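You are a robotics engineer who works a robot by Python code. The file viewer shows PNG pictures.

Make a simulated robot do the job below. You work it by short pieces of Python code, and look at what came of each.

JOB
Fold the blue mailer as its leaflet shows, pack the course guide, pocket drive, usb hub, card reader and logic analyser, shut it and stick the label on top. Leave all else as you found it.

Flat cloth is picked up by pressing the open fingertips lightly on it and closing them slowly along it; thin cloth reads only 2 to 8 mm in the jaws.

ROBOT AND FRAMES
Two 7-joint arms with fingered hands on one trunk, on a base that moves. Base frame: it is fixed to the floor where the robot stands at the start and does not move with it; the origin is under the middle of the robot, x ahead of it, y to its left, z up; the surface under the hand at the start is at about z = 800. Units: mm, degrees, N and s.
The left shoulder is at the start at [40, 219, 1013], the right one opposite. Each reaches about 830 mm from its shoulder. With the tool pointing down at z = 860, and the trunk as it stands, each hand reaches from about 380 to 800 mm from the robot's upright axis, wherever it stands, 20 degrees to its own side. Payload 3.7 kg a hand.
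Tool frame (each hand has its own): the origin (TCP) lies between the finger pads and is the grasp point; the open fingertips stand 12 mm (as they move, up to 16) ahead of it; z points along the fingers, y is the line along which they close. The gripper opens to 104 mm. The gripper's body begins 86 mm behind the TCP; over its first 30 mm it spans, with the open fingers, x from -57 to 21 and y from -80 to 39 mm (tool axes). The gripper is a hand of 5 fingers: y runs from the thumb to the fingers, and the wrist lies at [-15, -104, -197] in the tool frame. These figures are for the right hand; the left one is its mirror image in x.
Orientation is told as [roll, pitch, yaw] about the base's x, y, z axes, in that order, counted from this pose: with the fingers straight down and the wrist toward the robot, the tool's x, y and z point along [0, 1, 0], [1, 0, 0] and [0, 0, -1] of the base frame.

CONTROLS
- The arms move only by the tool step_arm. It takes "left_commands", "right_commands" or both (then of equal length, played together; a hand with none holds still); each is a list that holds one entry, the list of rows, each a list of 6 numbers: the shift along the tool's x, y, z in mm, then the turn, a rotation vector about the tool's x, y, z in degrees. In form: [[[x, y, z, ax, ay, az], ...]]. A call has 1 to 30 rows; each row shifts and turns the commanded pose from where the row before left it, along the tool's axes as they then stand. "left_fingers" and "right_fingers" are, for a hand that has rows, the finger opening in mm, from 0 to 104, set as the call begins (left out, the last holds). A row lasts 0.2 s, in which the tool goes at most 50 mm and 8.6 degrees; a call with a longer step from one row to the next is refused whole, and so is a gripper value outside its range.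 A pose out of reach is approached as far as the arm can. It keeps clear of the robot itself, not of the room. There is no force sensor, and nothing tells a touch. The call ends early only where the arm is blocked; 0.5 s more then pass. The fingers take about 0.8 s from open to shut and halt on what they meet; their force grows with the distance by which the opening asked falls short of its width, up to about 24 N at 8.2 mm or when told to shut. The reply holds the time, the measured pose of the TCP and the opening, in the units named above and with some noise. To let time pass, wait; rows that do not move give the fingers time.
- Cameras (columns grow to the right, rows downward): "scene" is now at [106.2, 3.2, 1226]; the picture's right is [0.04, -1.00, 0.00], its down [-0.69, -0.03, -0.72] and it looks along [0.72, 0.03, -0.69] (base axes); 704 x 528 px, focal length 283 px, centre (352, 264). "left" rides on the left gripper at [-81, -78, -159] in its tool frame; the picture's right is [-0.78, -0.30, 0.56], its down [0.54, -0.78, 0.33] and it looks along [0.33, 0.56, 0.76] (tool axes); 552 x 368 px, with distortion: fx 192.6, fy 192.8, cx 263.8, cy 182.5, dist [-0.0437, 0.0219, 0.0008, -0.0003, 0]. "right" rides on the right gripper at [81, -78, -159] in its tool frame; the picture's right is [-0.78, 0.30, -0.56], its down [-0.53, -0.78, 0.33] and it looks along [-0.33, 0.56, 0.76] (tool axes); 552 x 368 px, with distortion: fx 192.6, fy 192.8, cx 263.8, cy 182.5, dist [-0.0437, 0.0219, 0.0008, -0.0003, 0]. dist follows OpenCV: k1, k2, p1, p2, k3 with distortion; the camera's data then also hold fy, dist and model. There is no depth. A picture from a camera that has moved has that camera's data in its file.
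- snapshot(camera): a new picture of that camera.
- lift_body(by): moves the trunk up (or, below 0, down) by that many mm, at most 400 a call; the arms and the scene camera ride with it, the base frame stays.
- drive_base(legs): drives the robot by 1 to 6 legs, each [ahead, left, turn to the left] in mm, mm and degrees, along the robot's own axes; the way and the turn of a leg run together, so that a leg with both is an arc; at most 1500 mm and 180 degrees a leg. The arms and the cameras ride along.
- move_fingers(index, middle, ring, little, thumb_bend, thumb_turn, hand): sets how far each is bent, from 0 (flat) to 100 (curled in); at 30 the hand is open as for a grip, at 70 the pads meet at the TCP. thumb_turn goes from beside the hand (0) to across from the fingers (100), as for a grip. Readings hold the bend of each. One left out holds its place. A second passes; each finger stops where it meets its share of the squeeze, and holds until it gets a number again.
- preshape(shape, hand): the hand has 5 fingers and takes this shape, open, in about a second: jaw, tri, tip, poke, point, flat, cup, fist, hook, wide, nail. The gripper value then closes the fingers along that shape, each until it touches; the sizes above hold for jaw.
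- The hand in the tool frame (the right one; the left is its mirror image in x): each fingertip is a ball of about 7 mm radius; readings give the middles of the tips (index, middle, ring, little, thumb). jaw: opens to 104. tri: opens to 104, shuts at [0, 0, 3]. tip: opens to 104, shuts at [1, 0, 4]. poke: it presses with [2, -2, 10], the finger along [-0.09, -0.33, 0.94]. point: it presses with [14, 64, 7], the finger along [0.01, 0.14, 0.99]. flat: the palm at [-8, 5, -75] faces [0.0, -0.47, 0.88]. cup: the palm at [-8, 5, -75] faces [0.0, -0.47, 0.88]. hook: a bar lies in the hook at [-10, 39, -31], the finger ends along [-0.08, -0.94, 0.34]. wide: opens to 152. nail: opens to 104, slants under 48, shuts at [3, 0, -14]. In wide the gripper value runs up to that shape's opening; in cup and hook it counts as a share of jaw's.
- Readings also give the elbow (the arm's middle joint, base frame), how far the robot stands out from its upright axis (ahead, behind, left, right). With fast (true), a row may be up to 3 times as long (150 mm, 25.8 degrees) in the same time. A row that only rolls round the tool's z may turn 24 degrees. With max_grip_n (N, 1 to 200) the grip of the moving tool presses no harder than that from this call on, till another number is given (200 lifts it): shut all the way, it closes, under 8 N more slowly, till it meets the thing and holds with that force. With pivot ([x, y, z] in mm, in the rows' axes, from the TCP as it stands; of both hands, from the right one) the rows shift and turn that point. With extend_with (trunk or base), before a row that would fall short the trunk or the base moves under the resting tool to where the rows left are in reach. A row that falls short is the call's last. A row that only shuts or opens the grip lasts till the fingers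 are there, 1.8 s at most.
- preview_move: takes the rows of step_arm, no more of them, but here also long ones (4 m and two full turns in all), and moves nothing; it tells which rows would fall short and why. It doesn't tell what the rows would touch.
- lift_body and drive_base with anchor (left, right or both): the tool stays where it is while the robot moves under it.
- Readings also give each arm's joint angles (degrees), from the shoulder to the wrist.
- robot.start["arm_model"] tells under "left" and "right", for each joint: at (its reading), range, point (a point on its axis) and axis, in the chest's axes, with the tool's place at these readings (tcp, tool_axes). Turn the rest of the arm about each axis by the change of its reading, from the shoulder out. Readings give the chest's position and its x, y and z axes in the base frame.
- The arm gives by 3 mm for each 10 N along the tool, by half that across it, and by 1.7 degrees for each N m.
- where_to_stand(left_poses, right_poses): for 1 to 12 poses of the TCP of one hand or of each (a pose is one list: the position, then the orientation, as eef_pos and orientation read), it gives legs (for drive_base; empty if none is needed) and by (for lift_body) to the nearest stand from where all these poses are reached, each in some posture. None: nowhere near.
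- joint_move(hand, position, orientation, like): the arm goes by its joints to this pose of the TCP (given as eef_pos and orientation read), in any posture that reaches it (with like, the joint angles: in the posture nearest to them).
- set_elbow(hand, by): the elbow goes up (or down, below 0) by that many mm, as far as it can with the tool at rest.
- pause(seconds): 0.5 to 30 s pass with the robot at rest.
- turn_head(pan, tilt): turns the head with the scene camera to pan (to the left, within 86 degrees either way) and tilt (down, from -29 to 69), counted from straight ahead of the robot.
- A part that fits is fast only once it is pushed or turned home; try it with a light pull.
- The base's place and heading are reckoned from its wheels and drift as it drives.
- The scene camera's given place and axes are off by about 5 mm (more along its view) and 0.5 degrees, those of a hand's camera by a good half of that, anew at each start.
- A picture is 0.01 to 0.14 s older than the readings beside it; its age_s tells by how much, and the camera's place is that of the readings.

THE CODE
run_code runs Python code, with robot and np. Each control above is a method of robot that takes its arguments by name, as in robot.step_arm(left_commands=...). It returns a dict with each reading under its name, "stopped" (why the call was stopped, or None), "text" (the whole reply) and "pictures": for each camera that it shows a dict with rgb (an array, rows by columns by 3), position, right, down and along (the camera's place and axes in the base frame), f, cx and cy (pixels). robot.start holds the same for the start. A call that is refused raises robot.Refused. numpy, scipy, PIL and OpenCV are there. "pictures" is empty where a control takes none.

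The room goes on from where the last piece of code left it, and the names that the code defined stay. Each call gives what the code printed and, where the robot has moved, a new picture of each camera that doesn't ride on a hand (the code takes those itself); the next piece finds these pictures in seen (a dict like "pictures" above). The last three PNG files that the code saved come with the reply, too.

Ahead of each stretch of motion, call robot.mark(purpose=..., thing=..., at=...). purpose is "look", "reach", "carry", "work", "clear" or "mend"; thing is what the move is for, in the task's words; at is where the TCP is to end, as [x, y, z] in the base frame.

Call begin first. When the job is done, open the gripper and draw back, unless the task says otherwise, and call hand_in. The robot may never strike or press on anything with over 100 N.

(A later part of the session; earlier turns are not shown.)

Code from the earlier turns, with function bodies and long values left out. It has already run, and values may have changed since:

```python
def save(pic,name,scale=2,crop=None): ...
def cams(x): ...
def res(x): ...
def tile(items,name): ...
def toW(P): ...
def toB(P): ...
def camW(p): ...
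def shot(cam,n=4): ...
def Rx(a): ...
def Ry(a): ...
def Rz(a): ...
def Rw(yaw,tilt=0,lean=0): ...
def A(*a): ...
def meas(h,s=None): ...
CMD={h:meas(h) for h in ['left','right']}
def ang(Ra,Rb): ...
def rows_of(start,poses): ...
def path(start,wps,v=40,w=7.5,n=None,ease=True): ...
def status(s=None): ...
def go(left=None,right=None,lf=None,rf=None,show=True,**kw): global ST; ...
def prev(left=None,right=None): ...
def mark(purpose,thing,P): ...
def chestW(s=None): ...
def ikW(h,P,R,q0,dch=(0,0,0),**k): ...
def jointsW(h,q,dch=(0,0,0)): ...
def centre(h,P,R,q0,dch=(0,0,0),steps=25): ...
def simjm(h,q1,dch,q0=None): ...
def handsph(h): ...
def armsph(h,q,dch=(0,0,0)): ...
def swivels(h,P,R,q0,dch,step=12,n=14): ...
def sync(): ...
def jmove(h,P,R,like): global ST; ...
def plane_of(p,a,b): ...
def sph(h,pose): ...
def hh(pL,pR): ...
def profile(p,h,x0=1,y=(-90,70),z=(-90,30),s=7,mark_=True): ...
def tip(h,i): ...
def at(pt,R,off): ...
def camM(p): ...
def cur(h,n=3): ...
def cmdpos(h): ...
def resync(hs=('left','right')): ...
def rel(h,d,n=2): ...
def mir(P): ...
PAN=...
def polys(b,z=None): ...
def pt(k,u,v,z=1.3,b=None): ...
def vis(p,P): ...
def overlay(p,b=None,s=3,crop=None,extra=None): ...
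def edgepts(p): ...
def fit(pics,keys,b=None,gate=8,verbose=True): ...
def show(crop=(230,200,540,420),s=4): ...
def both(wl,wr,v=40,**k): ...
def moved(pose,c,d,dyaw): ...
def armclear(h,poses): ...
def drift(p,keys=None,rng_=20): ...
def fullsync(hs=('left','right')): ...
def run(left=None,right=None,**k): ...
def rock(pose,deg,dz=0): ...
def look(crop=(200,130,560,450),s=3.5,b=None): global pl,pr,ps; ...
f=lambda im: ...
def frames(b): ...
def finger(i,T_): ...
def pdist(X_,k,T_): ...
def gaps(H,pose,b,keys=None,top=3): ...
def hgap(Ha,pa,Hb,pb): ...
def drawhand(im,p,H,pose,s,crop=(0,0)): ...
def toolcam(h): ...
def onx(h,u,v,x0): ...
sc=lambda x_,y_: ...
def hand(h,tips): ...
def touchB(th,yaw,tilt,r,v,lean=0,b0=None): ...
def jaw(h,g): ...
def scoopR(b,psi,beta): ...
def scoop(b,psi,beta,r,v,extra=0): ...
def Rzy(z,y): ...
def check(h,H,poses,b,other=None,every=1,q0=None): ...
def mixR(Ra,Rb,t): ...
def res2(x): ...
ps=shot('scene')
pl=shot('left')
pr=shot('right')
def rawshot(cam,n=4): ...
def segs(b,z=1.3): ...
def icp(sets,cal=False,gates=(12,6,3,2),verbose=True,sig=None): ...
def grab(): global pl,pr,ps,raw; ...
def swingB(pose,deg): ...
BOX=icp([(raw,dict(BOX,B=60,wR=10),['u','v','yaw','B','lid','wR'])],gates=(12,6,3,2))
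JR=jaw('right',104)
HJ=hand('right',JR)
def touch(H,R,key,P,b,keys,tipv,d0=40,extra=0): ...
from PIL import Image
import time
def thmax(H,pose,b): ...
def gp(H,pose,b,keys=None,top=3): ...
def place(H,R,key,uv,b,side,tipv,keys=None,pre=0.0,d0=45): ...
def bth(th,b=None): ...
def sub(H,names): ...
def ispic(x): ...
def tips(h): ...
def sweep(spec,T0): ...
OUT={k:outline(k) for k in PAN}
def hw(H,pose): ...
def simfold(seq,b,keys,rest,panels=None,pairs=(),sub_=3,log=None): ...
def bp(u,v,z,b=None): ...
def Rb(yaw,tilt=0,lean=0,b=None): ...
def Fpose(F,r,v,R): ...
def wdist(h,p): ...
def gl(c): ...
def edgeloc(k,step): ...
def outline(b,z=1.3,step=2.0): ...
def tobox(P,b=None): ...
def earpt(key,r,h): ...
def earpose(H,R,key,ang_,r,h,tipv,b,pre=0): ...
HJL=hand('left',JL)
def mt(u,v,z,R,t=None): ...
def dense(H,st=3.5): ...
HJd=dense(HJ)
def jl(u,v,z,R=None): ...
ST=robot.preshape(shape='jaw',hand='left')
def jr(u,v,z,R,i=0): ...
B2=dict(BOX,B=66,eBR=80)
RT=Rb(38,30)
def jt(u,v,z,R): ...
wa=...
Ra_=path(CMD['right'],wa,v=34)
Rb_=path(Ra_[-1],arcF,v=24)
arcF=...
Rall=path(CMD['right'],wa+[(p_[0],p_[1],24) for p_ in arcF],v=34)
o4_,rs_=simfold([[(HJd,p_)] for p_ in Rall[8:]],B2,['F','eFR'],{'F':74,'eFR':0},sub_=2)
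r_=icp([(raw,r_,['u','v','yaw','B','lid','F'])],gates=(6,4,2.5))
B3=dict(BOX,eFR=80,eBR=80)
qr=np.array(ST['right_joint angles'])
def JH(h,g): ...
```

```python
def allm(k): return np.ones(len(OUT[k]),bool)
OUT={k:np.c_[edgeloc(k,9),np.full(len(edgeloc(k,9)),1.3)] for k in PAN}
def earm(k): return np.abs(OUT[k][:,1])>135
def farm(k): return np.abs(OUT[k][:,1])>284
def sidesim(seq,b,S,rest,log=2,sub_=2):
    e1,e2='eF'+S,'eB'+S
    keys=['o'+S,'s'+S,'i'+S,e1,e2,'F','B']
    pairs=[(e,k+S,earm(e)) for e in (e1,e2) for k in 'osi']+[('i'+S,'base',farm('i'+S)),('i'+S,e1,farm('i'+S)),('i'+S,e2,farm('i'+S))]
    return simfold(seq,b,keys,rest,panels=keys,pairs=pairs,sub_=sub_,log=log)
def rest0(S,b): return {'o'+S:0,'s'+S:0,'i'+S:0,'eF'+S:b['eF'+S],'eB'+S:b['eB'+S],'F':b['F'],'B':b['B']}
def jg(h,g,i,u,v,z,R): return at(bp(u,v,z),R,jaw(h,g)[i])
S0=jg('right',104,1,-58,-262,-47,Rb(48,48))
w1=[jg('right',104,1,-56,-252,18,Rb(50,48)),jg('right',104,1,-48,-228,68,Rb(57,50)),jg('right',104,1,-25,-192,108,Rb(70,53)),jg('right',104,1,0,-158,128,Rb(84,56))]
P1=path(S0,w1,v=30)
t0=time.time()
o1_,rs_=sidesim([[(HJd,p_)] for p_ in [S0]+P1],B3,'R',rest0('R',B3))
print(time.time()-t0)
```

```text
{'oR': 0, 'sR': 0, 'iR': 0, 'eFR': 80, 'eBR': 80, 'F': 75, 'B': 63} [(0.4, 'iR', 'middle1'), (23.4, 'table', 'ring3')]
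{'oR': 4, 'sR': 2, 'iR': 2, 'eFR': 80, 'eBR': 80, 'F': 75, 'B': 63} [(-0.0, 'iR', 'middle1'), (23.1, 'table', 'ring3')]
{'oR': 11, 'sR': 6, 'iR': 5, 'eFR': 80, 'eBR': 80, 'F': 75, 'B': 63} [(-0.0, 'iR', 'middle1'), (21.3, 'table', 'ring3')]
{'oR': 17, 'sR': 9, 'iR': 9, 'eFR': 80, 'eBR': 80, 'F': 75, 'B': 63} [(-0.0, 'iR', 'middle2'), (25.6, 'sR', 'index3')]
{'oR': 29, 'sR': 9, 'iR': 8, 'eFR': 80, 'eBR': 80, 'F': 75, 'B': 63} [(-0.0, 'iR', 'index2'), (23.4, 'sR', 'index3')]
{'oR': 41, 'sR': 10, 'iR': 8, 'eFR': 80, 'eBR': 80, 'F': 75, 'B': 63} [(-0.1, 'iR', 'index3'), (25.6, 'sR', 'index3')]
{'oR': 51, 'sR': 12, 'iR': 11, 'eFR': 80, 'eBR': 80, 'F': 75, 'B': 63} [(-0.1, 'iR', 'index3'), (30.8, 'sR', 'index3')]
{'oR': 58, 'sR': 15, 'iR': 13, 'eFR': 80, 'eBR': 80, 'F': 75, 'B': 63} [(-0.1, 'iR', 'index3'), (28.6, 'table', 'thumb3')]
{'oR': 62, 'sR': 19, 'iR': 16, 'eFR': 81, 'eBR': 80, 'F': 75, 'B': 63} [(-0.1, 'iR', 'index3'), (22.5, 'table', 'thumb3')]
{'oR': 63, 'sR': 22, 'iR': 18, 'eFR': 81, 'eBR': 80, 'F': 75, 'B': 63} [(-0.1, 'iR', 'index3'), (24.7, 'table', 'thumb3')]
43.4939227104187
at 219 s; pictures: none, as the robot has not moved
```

```python
G2=62; H2=JH('right',G2)
def ts(h,g,s,z,tl,u=-5,yaw=90):
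    sg=-1 if h=='right' else 1
    return jg(h,g,4,u,sg*(125.5+s),z,Rb(-sg*yaw,tl))
w2=[ts('right',G2,26,58,56,yaw=88),ts('right',G2,11,58,48),ts('right',G2,9.5,58,30),ts('right',G2,9.5,56,12),ts('right',G2,9.5,50,-4),ts('right',G2,9.5,40,-6)]
P2=path(P1[-1],w2,v=20)
seq=[[(JH('right',g_),P1[-1])] for g_ in (104,)]+[[(H2,p_)] for p_ in P2]
seq[0]=[(H2,P1[-1])]
bb_=dict(o1_[-1])
o2_,rs2_=sidesim(seq,bb_,'R',rs_,sub_=3)
for g_ in (45,30,15,8):
    o_,rs2_=sidesim([[(JH('right',g_+8),P2[-1])],[(JH('right',g_),P2[-1])]],o2_[-1],'R',rs2_,sub_=3); o2_.append(o_[-1])
```

```text
{'oR': 61, 'sR': 20, 'iR': 16, 'eFR': 81, 'eBR': 80, 'F': 75, 'B': 63} [(-0.2, 'iR', 'index3'), (28.7, 'sR', 'middle3')]
{'oR': 67, 'sR': 19, 'iR': 15, 'eFR': 82, 'eBR': 80, 'F': 75, 'B': 63} [(-0.2, 'iR', 'index3'), (28.1, 'sR', 'middle3')]
{'oR': 74, 'sR': 22, 'iR': 17, 'eFR': 85, 'eBR': 82, 'F': 75, 'B': 63} [(-0.2, 'iR', 'index3'), (29.4, 'sR', 'middle3')]
{'oR': 77, 'sR': 30, 'iR': 24, 'eFR': 85, 'eBR': 83, 'F': 75, 'B': 63} [(-0.2, 'iR', 'index3'), (14.8, 'oR', 'thumb3')]
{'oR': 78, 'sR': 35, 'iR': 30, 'eFR': 86, 'eBR': 85, 'F': 75, 'B': 64} [(-0.1, 'iR', 'middle3'), (-0.1, 'oR', 'thumb3')]
{'oR': 88, 'sR': 34, 'iR': 31, 'eFR': 90, 'eBR': 99, 'F': 76, 'B': 66} [(-0.2, 'iR', 'middle3'), (-0.2, 'oR', 'thumb3')]
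{'oR': 90, 'sR': 37, 'iR': 36, 'eFR': 91, 'eBR': 101, 'F': 77, 'B': 71} [(-0.3, 'iR', 'middle3'), (-0.2, 'oR', 'thumb3')]
{'oR': 89, 'sR': 40, 'iR': 43, 'eFR': 91, 'eBR': 92, 'F': 78, 'B': 77} [(-0.2, 'iR', 'middle3'), (-0.2, 'oR', 'thumb3')]
{'oR': 89, 'sR': 44, 'iR': 48, 'eFR': 91, 'eBR': 92, 'F': 78, 'B': 78} [(-0.3, 'oR', 'thumb3'), (-0.2, 'iR', 'middle3')]
{'oR': 89, 'sR': 48, 'iR': 53, 'eFR': 91, 'eBR': 92, 'F': 79, 'B': 79} [(-0.3, 'oR', 'thumb3'), (-0.2, 'iR', 'middle3')]
{'oR': 89, 'sR': 53, 'iR': 58, 'eFR': 91, 'eBR': 91, 'F': 80, 'B': 79} [(-0.4, 'oR', 'thumb3'), (-0.2, 'iR', 'middle3')]
{'oR': 89, 'sR': 57, 'iR': 63, 'eFR': 91, 'eBR': 91, 'F': 80, 'B': 80} [(-0.4, 'oR', 'thumb3'), (-0.2, 'iR', 'middle3')]
{'oR': 89, 'sR': 61, 'iR': 68, 'eFR': 91, 'eBR': 91, 'F': 81, 'B': 81} [(-0.5, 'oR', 'thumb3'), (-0.2, 'iR', 'middle3')]
{'oR': 89, 'sR': 63, 'iR': 72, 'eFR': 91, 'eBR': 91, 'F': 81, 'B': 81} [(-0.2, 'iR', 'middle3'), (-0.2, 'oR', 'thumb2')]
{'oR': 93, 'sR': 64, 'iR': 73, 'eFR': 96, 'eBR': 96, 'F': 82, 'B': 82} [(-2.1, 'oR', 'thumb3'), (-0.2, 'iR', 'middle3')]
{'oR': 97, 'sR': 67, 'iR': 71, 'eFR': 101, 'eBR': 101, 'F': 84, 'B': 84} [(-3.3, 'oR', 'thumb3'), (-0.3, 'iR', 'middle3')]
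{'oR': 101, 'sR': 70, 'iR': 71, 'eFR': 106, 'eBR': 106, 'F': 89, 'B': 86} [(-3.8, 'oR', 'thumb3'), (-0.3, 'iR', 'middle3')]
{'oR': 106, 'sR': 74, 'iR': 73, 'eFR': 111, 'eBR': 111, 'F': 92, 'B': 88} [(-4.2, 'oR', 'thumb3'), (0.8, 'iR', 'middle3')]
{'oR': 107, 'sR': 69, 'iR': 78, 'eFR': 113, 'eBR': 113, 'F': 93, 'B': 93} [(-6.8, 'oR', 'thumb3'), (-2.8, 'iR', 'middle3')]
{'oR': 105, 'sR': 69, 'iR': 84, 'eFR': 109, 'eBR': 109, 'F': 92, 'B': 91} [(-8.4, 'oR', 'thumb3'), (-1.8, 'iR', 'middle3')]
{'oR': 105, 'sR': 64, 'iR': 89, 'eFR': 110, 'eBR': 110, 'F': 92, 'B': 91} [(-9.0, 'oR', 'thumb3'), (-0.9, 'iR', 'middle3')]
{'oR': 105, 'sR': 62, 'iR': 94, 'eFR': 109, 'eBR': 109, 'F': 94, 'B': 93} [(-9.4, 'oR', 'thumb3'), (-2.4, 'iR', 'middle3')]
at 219 s; pictures: none, as the robot has not moved
```

```python
wa=[jt(-28,-112,40,Rb(34,30)),jt(-36,-165,48,Rb(36,30)),jt(-120,-270,30,Rb(42,34)),jg('right',104,1,-98,-296,10,Rb(46,42)),jg('right',104,1,-92,-292,-40,Rb(48,48)),jg('right',104,1,-60,-263,-50,Rb(48,48))]
Ra_=path(CMD['right'],wa,v=42)
q_=np.array(ST['right_joint angles'])
for p_ in Ra_:
    q_,e_=ikW('right',*p_,q_); print(tobox(p_[0]+p_[1]@JR[1]).round(),gaps(HJ,p_,B3,top=2),q_.round())
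print(armclear('right',Ra_))
print(prev(None,Ra_))
```

```text
[ 57. -43.  93.] [(22.5, 'eFR', 'thumb2', (-129, -166, 36)), (27.1, 'base', 'thumb3', (-36, -91, 37))] [ 18.  36. -48. 111.  -7. -39.  49.]
[ 65. -78. 101.] [(-11.6, 'eFR', 'thumb2', (-143, -184, 1)), (31.0, 'eBR', 'little3', (185, -184, 23))] [ 18.  44. -47. 112.  -2. -34.  49.]
[  54. -114.  106.] [(15.8, 'eBR', 'ring3', (172, -190, 7)), (24.8, 'eFR', 'thumb3', (-117, -186, -33))] [ 15.  52. -45. 115.   0. -29.  51.]
[  32. -145.  105.] [(14.7, 'eBR', 'middle3', (154, -218, -4)), (37.0, 'oR', 'thumb3', (-56, -199, 47))] [  7.  57. -39. 118.  -3. -22.  55.]
[   2. -173.  102.] [(31.3, 'eFR', 'index3', (-164, -225, -19)), (32.3, 'iR', 'thumb3', (-84, -229, 42))] [ -8.  61. -29. 120. -10. -14.  60.]
[ -28. -200.   98.] [(39.1, 'iR', 'thumb3', (-111, -258, 36)), (48.9, 'eFR', 'index3', (-167, -199, -51))] [-24.  61. -15. 121. -17.  -6.  63.]
[ -51. -227.   89.] [(50.4, 'iR', 'thumb3', (-130, -286, 24)), (76.6, 'eFR', 'index3', (-165, -180, -83))] [-36.  57.  -3. 118. -21.   5.  62.]
[ -73. -259.   68.] [(60.6, 'iR', 'middle3', (-73, -259, 70)), (71.3, 'sR', 'index3', (-85, -247, 71))] [-42.  50.   4. 112. -23.  18.  59.]
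[ -91. -286.   39.] [(34.0, 'iR', 'middle3', (-91, -286, 41)), (71.6, 'sR', 'index3', (-103, -274, 42))] [-42.  44.   6. 102. -23.  31.  54.]
[ -98. -296.    8.] [(17.9, 'iR', 'middle3', (-98, -296, 10)), (70.9, 'table', 'ring3')] [-37.  40.   4.  91. -23.  41.  50.]
[ -95. -294.  -32.] [(21.9, 'iR', 'middle2', (-101, -300, -12)), (65.9, 'table', 'ring3')] [-27.  35.  -0.  75. -24.  53.  45.]
[ -78. -280.  -48.] [(17.2, 'iR', 'middle2', (-92, -295, -18)), (46.1, 'table', 'ring3')] [-21.  32.  -3.  68. -25.  56.  43.]
[ -60. -263.  -50.] [(4.1, 'iR', 'middle1', (-83, -288, -11)), (25.6, 'table', 'ring3')] [-17.  31.  -5.  67. -26.  54.  44.]
(array([145., 112.,  81.,  60.,  48.,  46.,  57.,  78.,  99.,  91.,  87.,  95., 108.]), array([-17.,  31.,  -5.,  67., -26.,  54.,  44.]))
every row is in reach
right fingertips at the last pose, as now bent (base frame): [[102.0, -192.0, 750.0], [114.0, -204.0, 750.0], [124.0, -218.0, 753.0], [123.0, -240.0, 764.0], [50.0, -249.0, 666.0]]
{'stopped': None, 'text': 'every row is in reach\nright fingertips at the last pose, as now bent (base frame): [[102.0, -192.0, 750.0], [114.0, -204.0, 750.0], [124.0, -218.0, 753.0], [123.0, -240.0, 764.0], [50.0, -249.0, 666.0]]', 'every row is in reach': '', 'right fingertips at the last pose, as now bent (base frame)': [[102.0, -192.0, 750.0], [114.0, -204.0, 750.0], [124.0, -218.0, 753.0], [123.0, -240.0, 764.0], [50.0, -249.0, 666.0]], 'pictures': {}}
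at 221 s; pictures: scene
```

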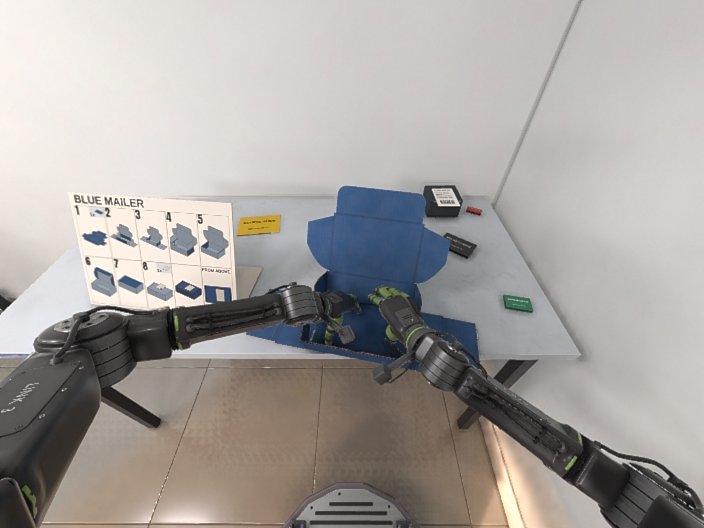

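```python
mark('reach','blue mailer: right side wall',Ra_[-1][0])
run(None,Ra_)
print(ST['stands out'])
grab(); BOX.update(eFR=82)
r_=fit([ps,pl,pr],['u','v','yaw'],BOX,gate=6); r_=icp([(raw,r_,['u','v','yaw','B','lid','oR'])],gates=(6,4,2.5)); BOX.update(r_)
print(gaps(HJ,meas('right'),BOX))
Image.fromarray(overlay(ps,BOX,3,(230,200,600,500))).save('a.png'); Image.fromarray(overlay(pl,BOX,2)).save('b.png'); Image.fromarray(overlay(pr,BOX,2)).save('c.png')
```

```text
left P [-156.9   82.2   11. ] err [ 2.5 -2.3  6.9] rot err [-0.4 -0.5 -0.3] gap 94.4 jaw elbow [-367.  412.  287.] q [60.7, 27.7, -90.6, 89.8, 38.8, -44.1, 41.1]
    tips(tool) [[-5.6, 59.5, 2.3], [11.2, 59.3, 2.6], [27.7, 59.7, 0.0], [42.9, 56.5, -18.8], [-1.1, -56.8, 1.1]]
    index [-112.9   41.6   10.1] middle [-102.9   55.1    9.7] thumb [-202.7  115.7    8.6]
right P [-305.8 -227.8  -92.9] err [ 2.9  1.1 -1.7] rot err [-0.3 -0.4  0. ] gap 103.9 jaw elbow [-685. -323.  164.] q [-16.7, 32.1, -6.9, 66.2, -23.8, 54.2, 42.0]
    tips(tool) [[5.3, 59.1, 3.1], [-10.8, 59.3, 4.6], [-28.0, 60.1, -0.4], [-42.7, 57.4, -18.9], [-0.3, -59.1, 1.6]]
    index [-275.7 -198.4  -51. ] middle [-265.1 -210.6  -51.7] thumb [-336.1 -251.1 -138. ]
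t 224.8 stopped None chest [-660.8   61.2  426.7]
[585.0, 295.0, 412.0, 495.0]
{'u': -157.2, 'v': 33.8, 'yaw': -11.3} n [595, 235, 418] median px [0.36, 0.63, 1.25]
u -157.0(0.4) v 34.0(0.5) yaw -11.5(0.1) B 62.3(0.7) lid -1.1(1.0) oR 0.3(0.4)
  n,px [(594, 0.25), (233, 0.32), (367, 0.86)]
[(5.3, 'iR', 'middle1', (-81, -286, -14)), (23.0, 'table', 'ring3'), (53.5, 'sR', 'index2', (-79, -259, -38))]
at 230 s; pictures: scene, a.png, b.png, c.png
```

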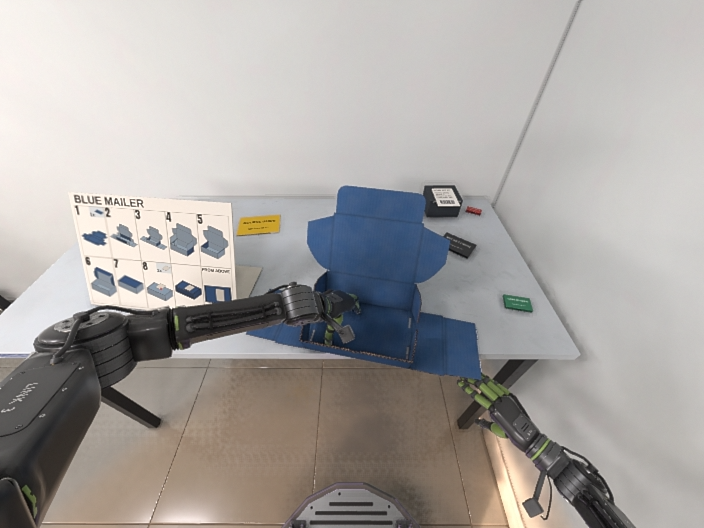

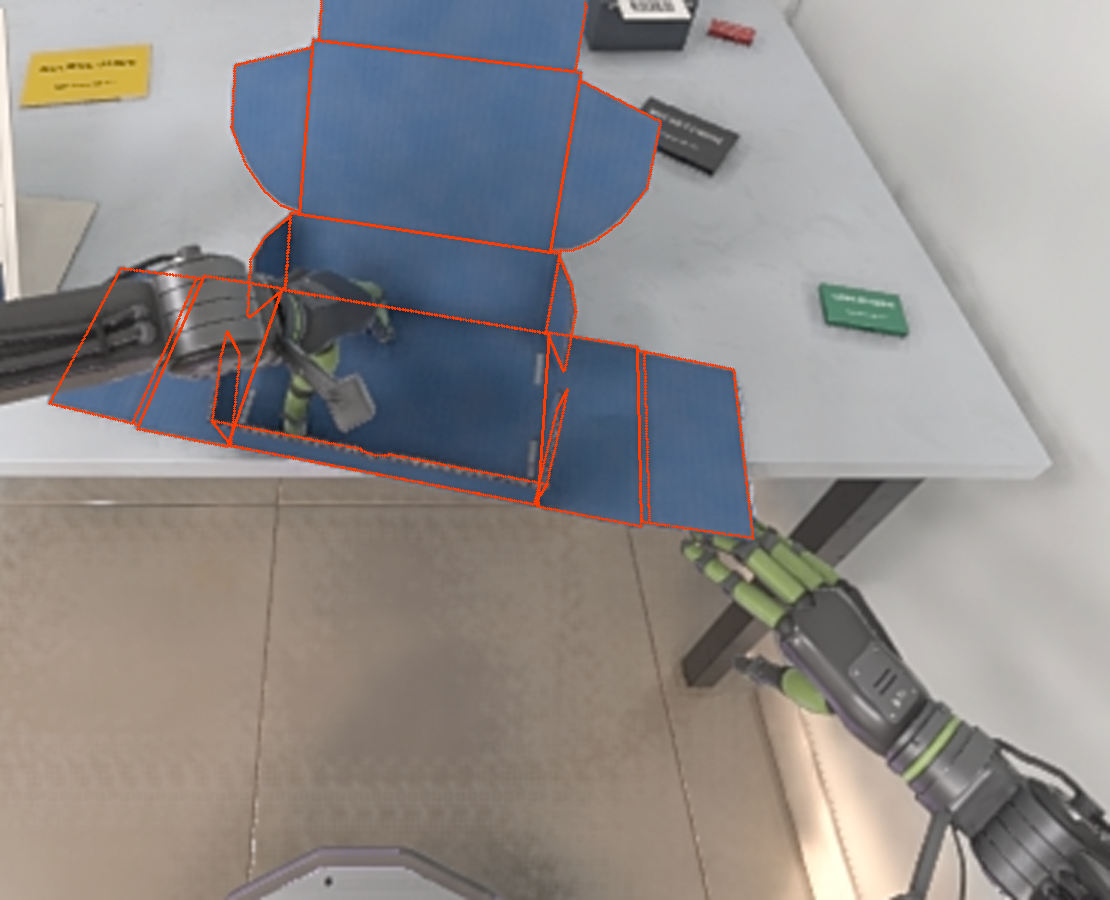

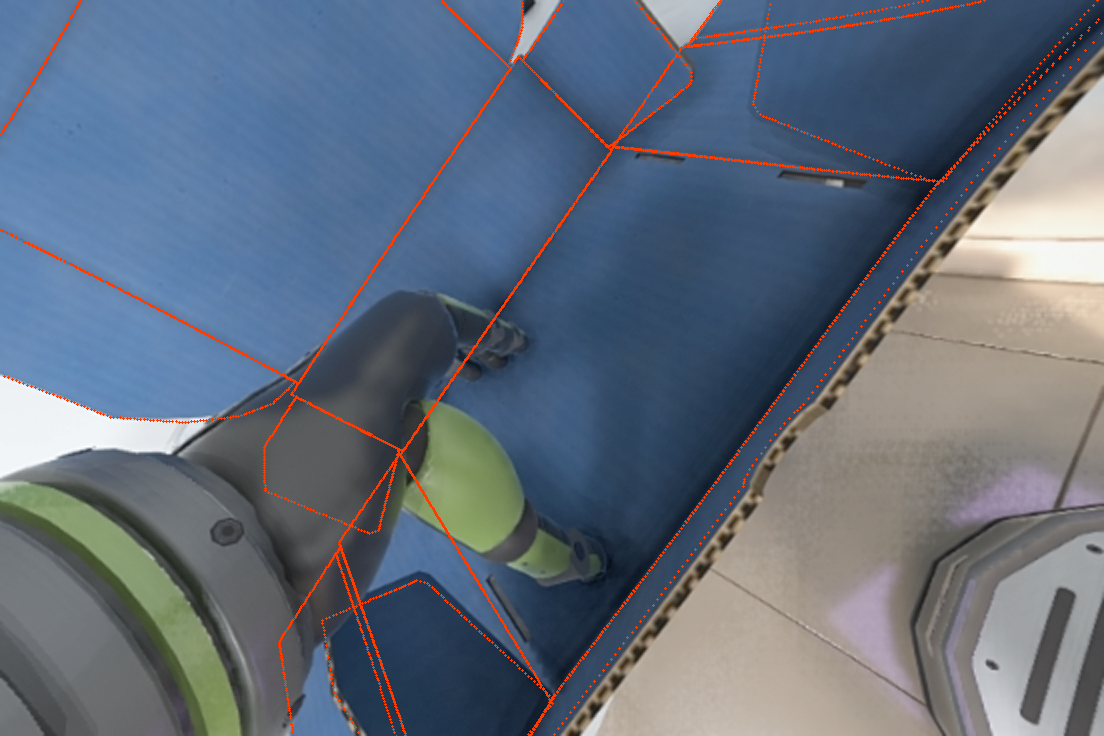

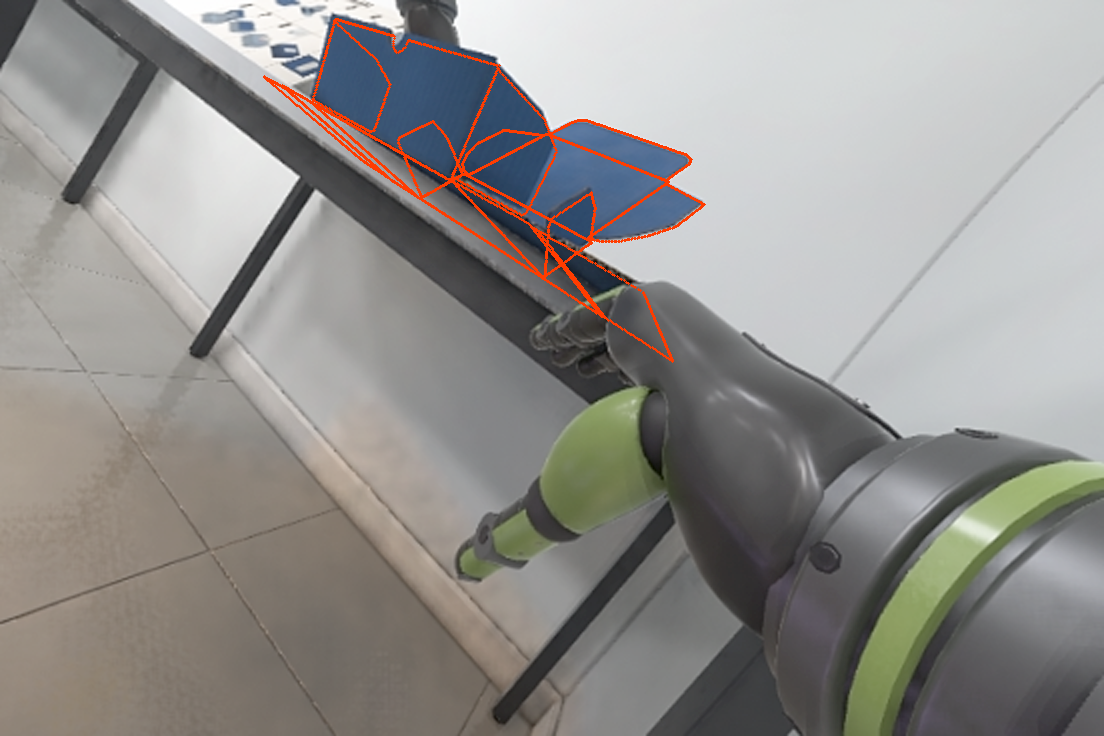

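```python
w1=[jg('right',104,1,-56,-250,18,Rb(50,48)),jg('right',104,1,-48,-226,68,Rb(57,50)),jg('right',104,1,-25,-190,108,Rb(70,53)),jg('right',104,1,0,-156,128,Rb(84,56))]
P1=path(CMD['right'],w1,v=30)
w2=[ts('right',G2,26,58,56,yaw=88),ts('right',G2,11,58,48),ts('right',G2,9.5,58,30),ts('right',G2,9.5,56,12),ts('right',G2,9.5,50,-4),ts('right',G2,9.5,40,-6)]
P2=path(P1[-1],w2,v=20)
q_=np.array(ST['right_joint angles'])
for p_ in P1+P2:
    q_,e_=ikW('right',*p_,q_); print(p_[0].round(),q_.round(),round(e_,1),wdist('right',p_),hgap(HJ,p_,HJL,meas('left'))[0],gaps(HJ,p_,BOX,keys=['wR','lid'],top=2))
print(armclear('right',P1+P2))
print(prev(None,P1+P2)['text'])
```

```text
[-308. -228.  -76.] [-19.  34.  -6.  72. -23.  51.  44.] 0.0 518 279 [(25.1, 'table', 'ring3'), (234.1, 'wR', 'ring3', (-8, -287, 76))]
[-305. -223.  -46.] [-22.  37.  -5.  80. -23.  47.  47.] 0.0 493 271 [(22.2, 'table', 'ring3'), (216.7, 'wR', 'ring3', (19, -283, 90))]
[-301. -216.  -18.] [-24.  40.  -5.  87. -23.  43.  50.] 0.0 472 261 [(30.9, 'table', 'ring3'), (200.5, 'wR', 'ring3', (45, -276, 102))]
[-293. -207.   10.] [-23.  43.  -6.  90. -23.  43.  53.] 0.0 459 241 [(52.8, 'table', 'ring3'), (183.2, 'wR', 'ring3', (73, -264, 113))]
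[-280. -195.   34.] [-19.  47.  -9.  91. -23.  45.  57.] 0.0 456 219 [(70.1, 'table', 'thumb3'), (165.8, 'wR', 'ring3', (98, -248, 121))]
[-261. -182.   54.] [-11.  49. -14.  88. -25.  50.  62.] 0.1 466 200 [(47.2, 'table', 'thumb3'), (145.3, 'wR', 'ring3', (123, -228, 122))]
[-241. -169.   68.] [  0.  49. -20.  83. -27.  57.  66.] 0.1 485 185 [(28.7, 'table', 'thumb3'), (125.8, 'wR', 'little3', (156, -227, 113))]
[-220. -157.   78.] [ 11.  46. -26.  74. -29.  65.  69.] 0.1 511 174 [(22.5, 'table', 'thumb3'), (106.9, 'wR', 'little3', (173, -205, 107))]
[-209. -150.   81.] [ 17.  44. -28.  69. -31.  70.  70.] 0.0 526 170 [(24.7, 'table', 'thumb3'), (98.3, 'wR', 'little3', (179, -194, 103))]
[-205. -141.   85.] [ 18.  43. -29.  69. -32.  70.  71.] 0.1 526 161 [(28.0, 'table', 'thumb3'), (96.1, 'wR', 'little3', (184, -184, 103))]
[-196. -123.   89.] [ 21.  41. -31.  69. -33.  69.  72.] 0.0 526 143 [(32.3, 'table', 'thumb3'), (94.9, 'wR', 'little3', (190, -164, 105))]
[-190. -105.   91.] [ 23.  40. -32.  68. -34.  69.  73.] 0.0 528 126 [(34.2, 'table', 'thumb3'), (94.9, 'wR', 'palm', (192, -221, 99))]
[-186.  -87.   91.] [ 25.  39. -35.  70. -37.  66.  76.] 0.0 524 105 [(35.5, 'table', 'thumb3'), (89.1, 'wR', 'palm', (196, -199, 101))]
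[-184.  -74.   87.] [ 28.  41. -40.  74. -43.  61.  82.] 0.0 512 85 [(36.9, 'table', 'thumb3'), (87.9, 'wR', 'palm', (194, -199, 102))]
[-183.  -70.   84.] [ 32.  43. -44.  78. -49.  56.  89.] 0.0 499 73 [(39.0, 'table', 'thumb3'), (89.1, 'wR', 'palm', (198, -186, 106))]
[-183.  -67.   80.] [ 36.  45. -50.  82. -56.  52.  97.] 0.0 487 64 [(41.3, 'table', 'thumb3'), (89.8, 'lid', 'little3', (172, -65, 100))]
[-182.  -64.   76.] [ 41.  46. -55.  85. -63.  50. 106.] 0.0 478 57 [(43.4, 'table', 'thumb3'), (85.1, 'lid', 'little3', (164, -57, 95))]
[-182.  -62.   71.] [ 46.  45. -61.  86. -72.  49. 116.] 0.0 472 51 [(45.2, 'table', 'thumb3'), (80.0, 'lid', 'little3', (154, -50, 90))]
[-181.  -61.   65.] [ 51.  44. -66.  88. -80.  51. 125.] 0.0 469 45 [(46.6, 'table', 'thumb3'), (75.5, 'lid', 'little3', (143, -45, 84))]
[-181.  -60.   58.] [ 55.  42. -71.  88. -87.  53. 133.] 0.0 468 40 [(47.9, 'table', 'thumb3'), (72.6, 'lid', 'little3', (132, -41, 77))]
[-181.  -60.   49.] [ 58.  39. -75.  87. -93.  57. 140.] 0.0 471 34 [(35.1, 'table', 'middle3'), (71.0, 'lid', 'little2', (131, -39, 77))]
[-181.  -60.   39.] [ 58.  38. -76.  86. -95.  57. 140.] 0.2 475 33 [(23.2, 'table', 'middle3'), (70.1, 'lid', 'little2', (130, -42, 76))]
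(array([108., 110., 113., 104.,  91.,  84.,  86.,  97., 107., 110., 118., 126., 129., 123., 114., 108., 105., 106., 112., 121., 134., 139.]), array([ 58.,  38., -76.,  86., -95.,  57., 140.]))
every row is in reach
right fingertips at the last pose, as now bent (base frame): [[180.0, 17.0, 829.0], [197.0, 16.0, 828.0], [214.0, 16.0, 832.0], [229.0, 13.0, 851.0], [177.0, -100.0, 843.0]]
every row is in reach
right fingertips at the last pose, as now bent (base frame): [[180.0, 17.0, 829.0], [197.0, 16.0, 828.0], [214.0, 16.0, 832.0], [229.0, 13.0, 851.0], [177.0, -100.0, 843.0]]
at 232 s; pictures: scene
```

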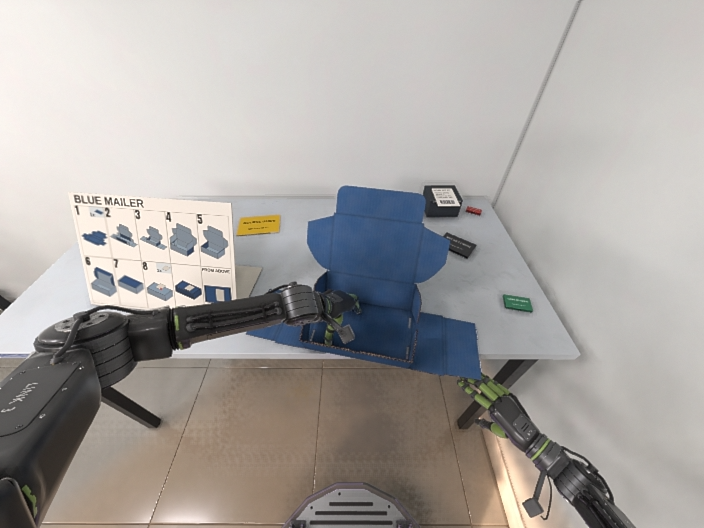

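```python
mark('work','blue mailer: raise the right side wall',P1[-1][0])
run(None,P1)
grab(); BOX.update(oR=64,sR=22,iR=18)
r_=fit([ps,pl,pr],['u','v','yaw'],BOX,gate=6); r_=icp([(raw,r_,['u','v','yaw','B','oR','iR'])],gates=(8,4,2.5)); BOX.update(r_)
print(gaps(HJ,meas('right'),BOX))
Image.fromarray(overlay(ps,BOX,3,(230,170,600,470))).save('a.png'); Image.fromarray(overlay(pl,BOX,2)).save('b.png'); Image.fromarray(overlay(pr,BOX,2)).save('c.png')
```

```text
left P [-156.4   82.9   11.1] err [ 3.  -1.6  7. ] rot err [-0.5 -0.6 -0.4] gap 94.5 jaw elbow [-365.  413.  283.] q [60.5, 27.7, -90.5, 89.8, 38.4, -43.8, 41.2]
    tips(tool) [[-5.6, 59.5, 2.3], [10.0, 58.2, 3.9], [27.7, 59.7, 0.0], [42.9, 56.5, -18.8], [-1.3, -57.7, 1.0]]
    index [-112.5   42.3   10.4] middle [-104.    55.4    8.7] thumb [-202.9  116.9    8.6]
right P [-206.5 -148.3   79.6] err [ 3.   1.9 -1.7] rot err [-0.3 -0.2  0.3] gap 102.8 jaw elbow [-533. -366.  207.] q [17.3, 43.2, -28.2, 68.1, -31.9, 70.9, 70.0]
    tips(tool) [[5.7, 54.8, 3.7], [-10.8, 59.3, 4.6], [-28.0, 60.1, -0.4], [-42.7, 57.4, -18.9], [-0.3, -59.1, 1.6]]
    index [-202.1 -114.2  122.8] middle [-185.4 -115.9  126.1] thumb [-215.5 -178.9   29.8]
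t 235.4 stopped None chest [-659.4   61.2  427. ]
{'u': -157.1, 'v': 35.4, 'yaw': -12.0} n [483, 189, 145] median px [0.39, 0.66, 0.58]
u -157.4(0.3) v 35.4(0.5) yaw -11.9(0.1) B 61.7(0.3) oR 77.5(1.3) iR -11.6(3.1)
  n,px [(490, 0.35), (188, 0.32), (171, 0.67)]
[(2.2, 'iR', 'index3', (-13, -255, -9)), (23.1, 'table', 'thumb3'), (38.2, 'sR', 'middle3', (4, -252, -19))]
at 240 s; pictures: scene, a.png, b.png, c.png
```

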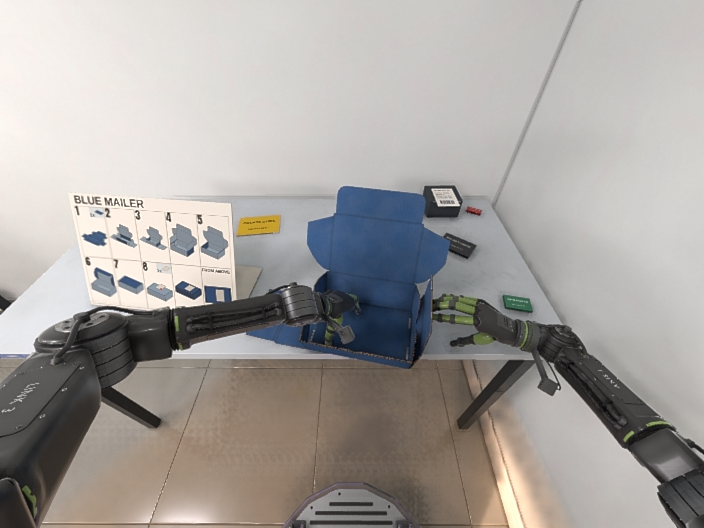

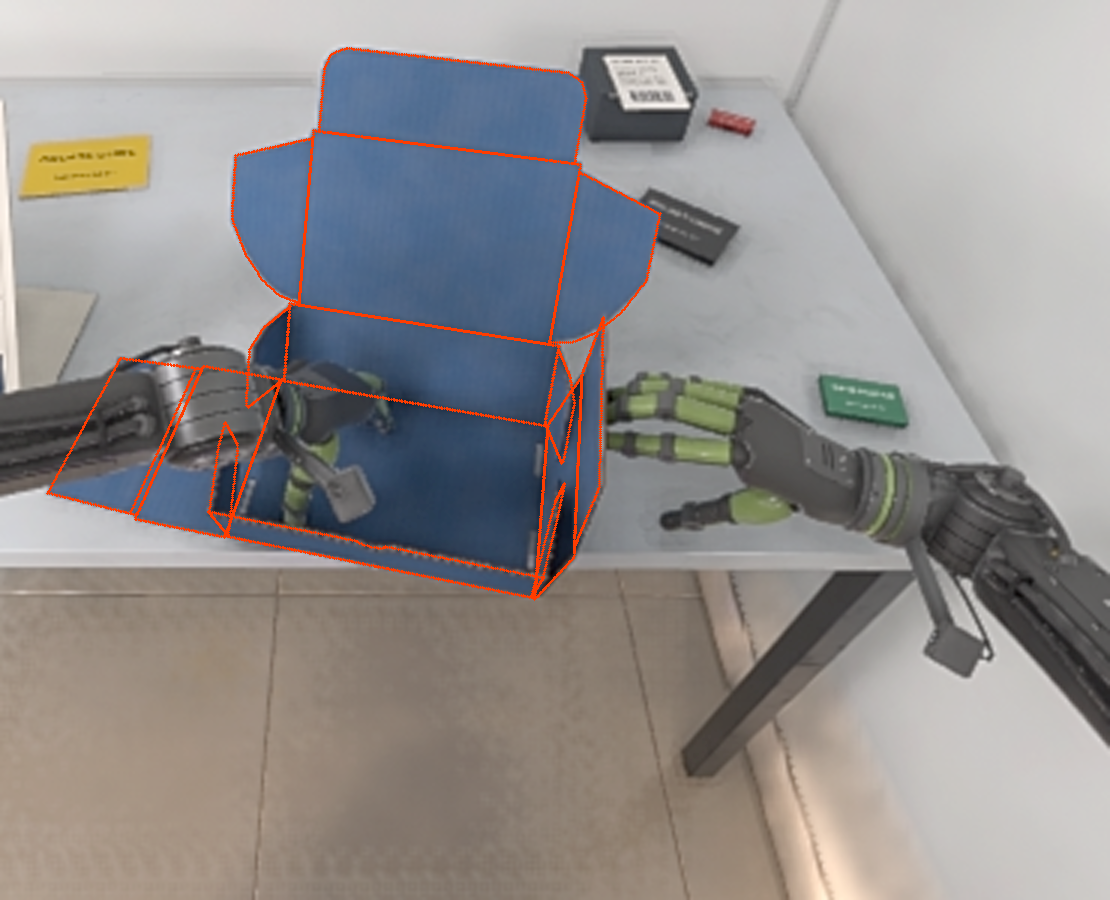

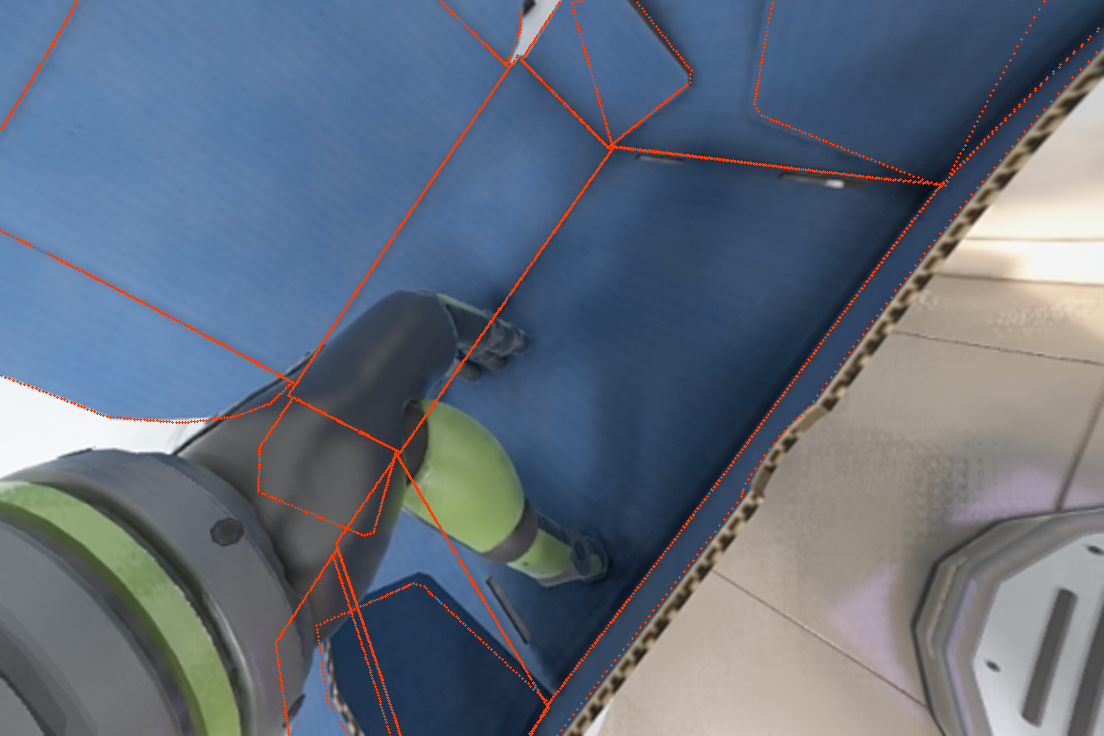

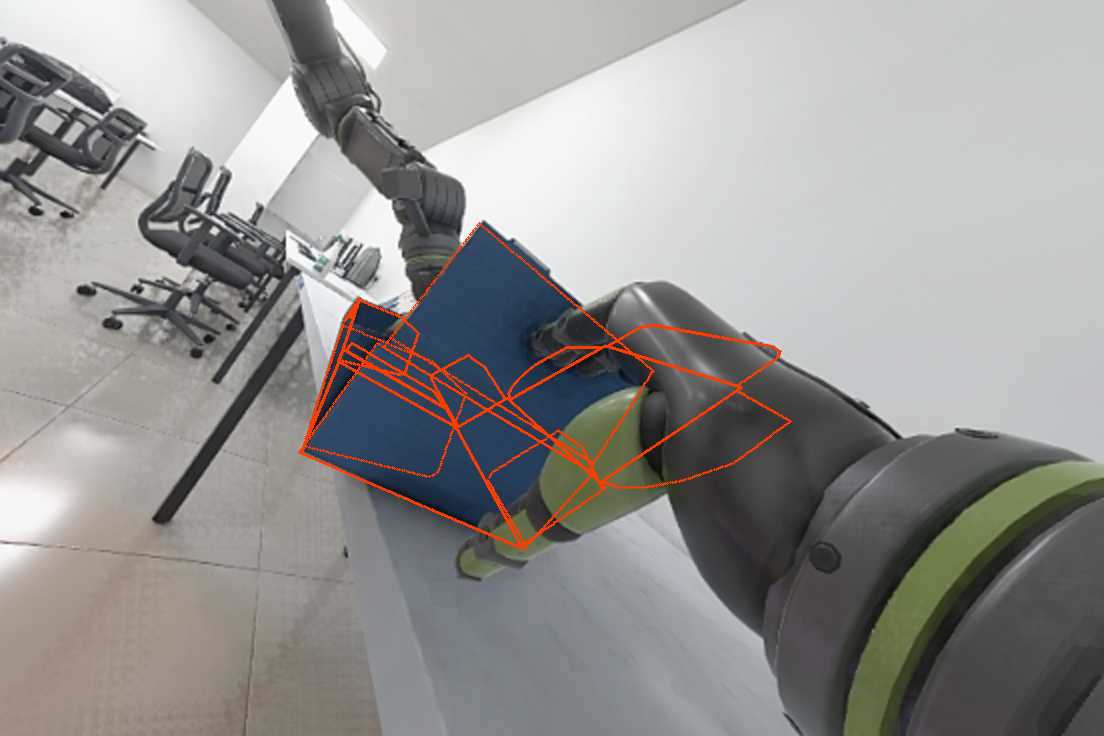

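```python
w2=[ts('right',G2,26,58,56,yaw=88),ts('right',G2,11,58,48),ts('right',G2,9.5,58,30),ts('right',G2,9.5,56,12)]
P2=path(CMD['right'],w2,v=18,w=6)
mark('work','blue mailer: roll the right inner wall in',P2[-1][0])
run(None,P2,rf=G2)
print(tobox(tips('right')).round())
grab(); BOX.update(oR=89,sR=56,iR=60,eFR=91,eBR=91,F=80,B=79)
Image.fromarray(overlay(ps,BOX,3,(230,170,600,470))).save('a.png'); save(pl,'b.png',2); save(pr,'c.png',2)
```

```text
left P [-156.7   83.3   11.3] err [ 2.6 -1.2  7.2] rot err [-0.5 -0.7 -0.4] gap 94.5 jaw elbow [-365.  411.  286.] q [60.5, 27.7, -90.5, 89.8, 38.3, -43.8, 41.3]
    tips(tool) [[-5.6, 59.5, 2.3], [10.0, 58.2, 3.9], [27.7, 59.7, 0.0], [42.9, 56.5, -18.8], [-1.1, -56.7, 1.0]]
    index [-112.9   42.6   10.7] middle [-104.4   55.8    9. ] thumb [-202.4  116.8    8.7]
right P [-179.   -57.9   67.3] err [3.6 1.6 0.8] rot err [-0.  -0.5 -0.1] gap 61.9 jaw elbow [-436. -367.  274.] q [48.0, 44.3, -62.6, 87.9, -79.7, 50.4, 123.5]
    tips(tool) [[6.0, 38.2, 4.1], [-10.7, 37.5, 3.9], [-27.8, 38.6, -0.1], [-43.0, 40.0, -11.4], [0.6, -39.5, 2.3]]
    index [-177.   -19.3   71.2] middle [-160.8  -23.5   71.4] thumb [-187.5  -95.1   56.8]
t 243.7 stopped None chest [-660.6   63.   427.4]
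[[  -8.  -58.   71.]
 [   9.  -58.   71.]
 [  26.  -58.   76.]
 [  41.  -59.   87.]
 [  -2. -134.   57.]]
at 248 s; pictures: scene, a.png, b.png, c.png
```

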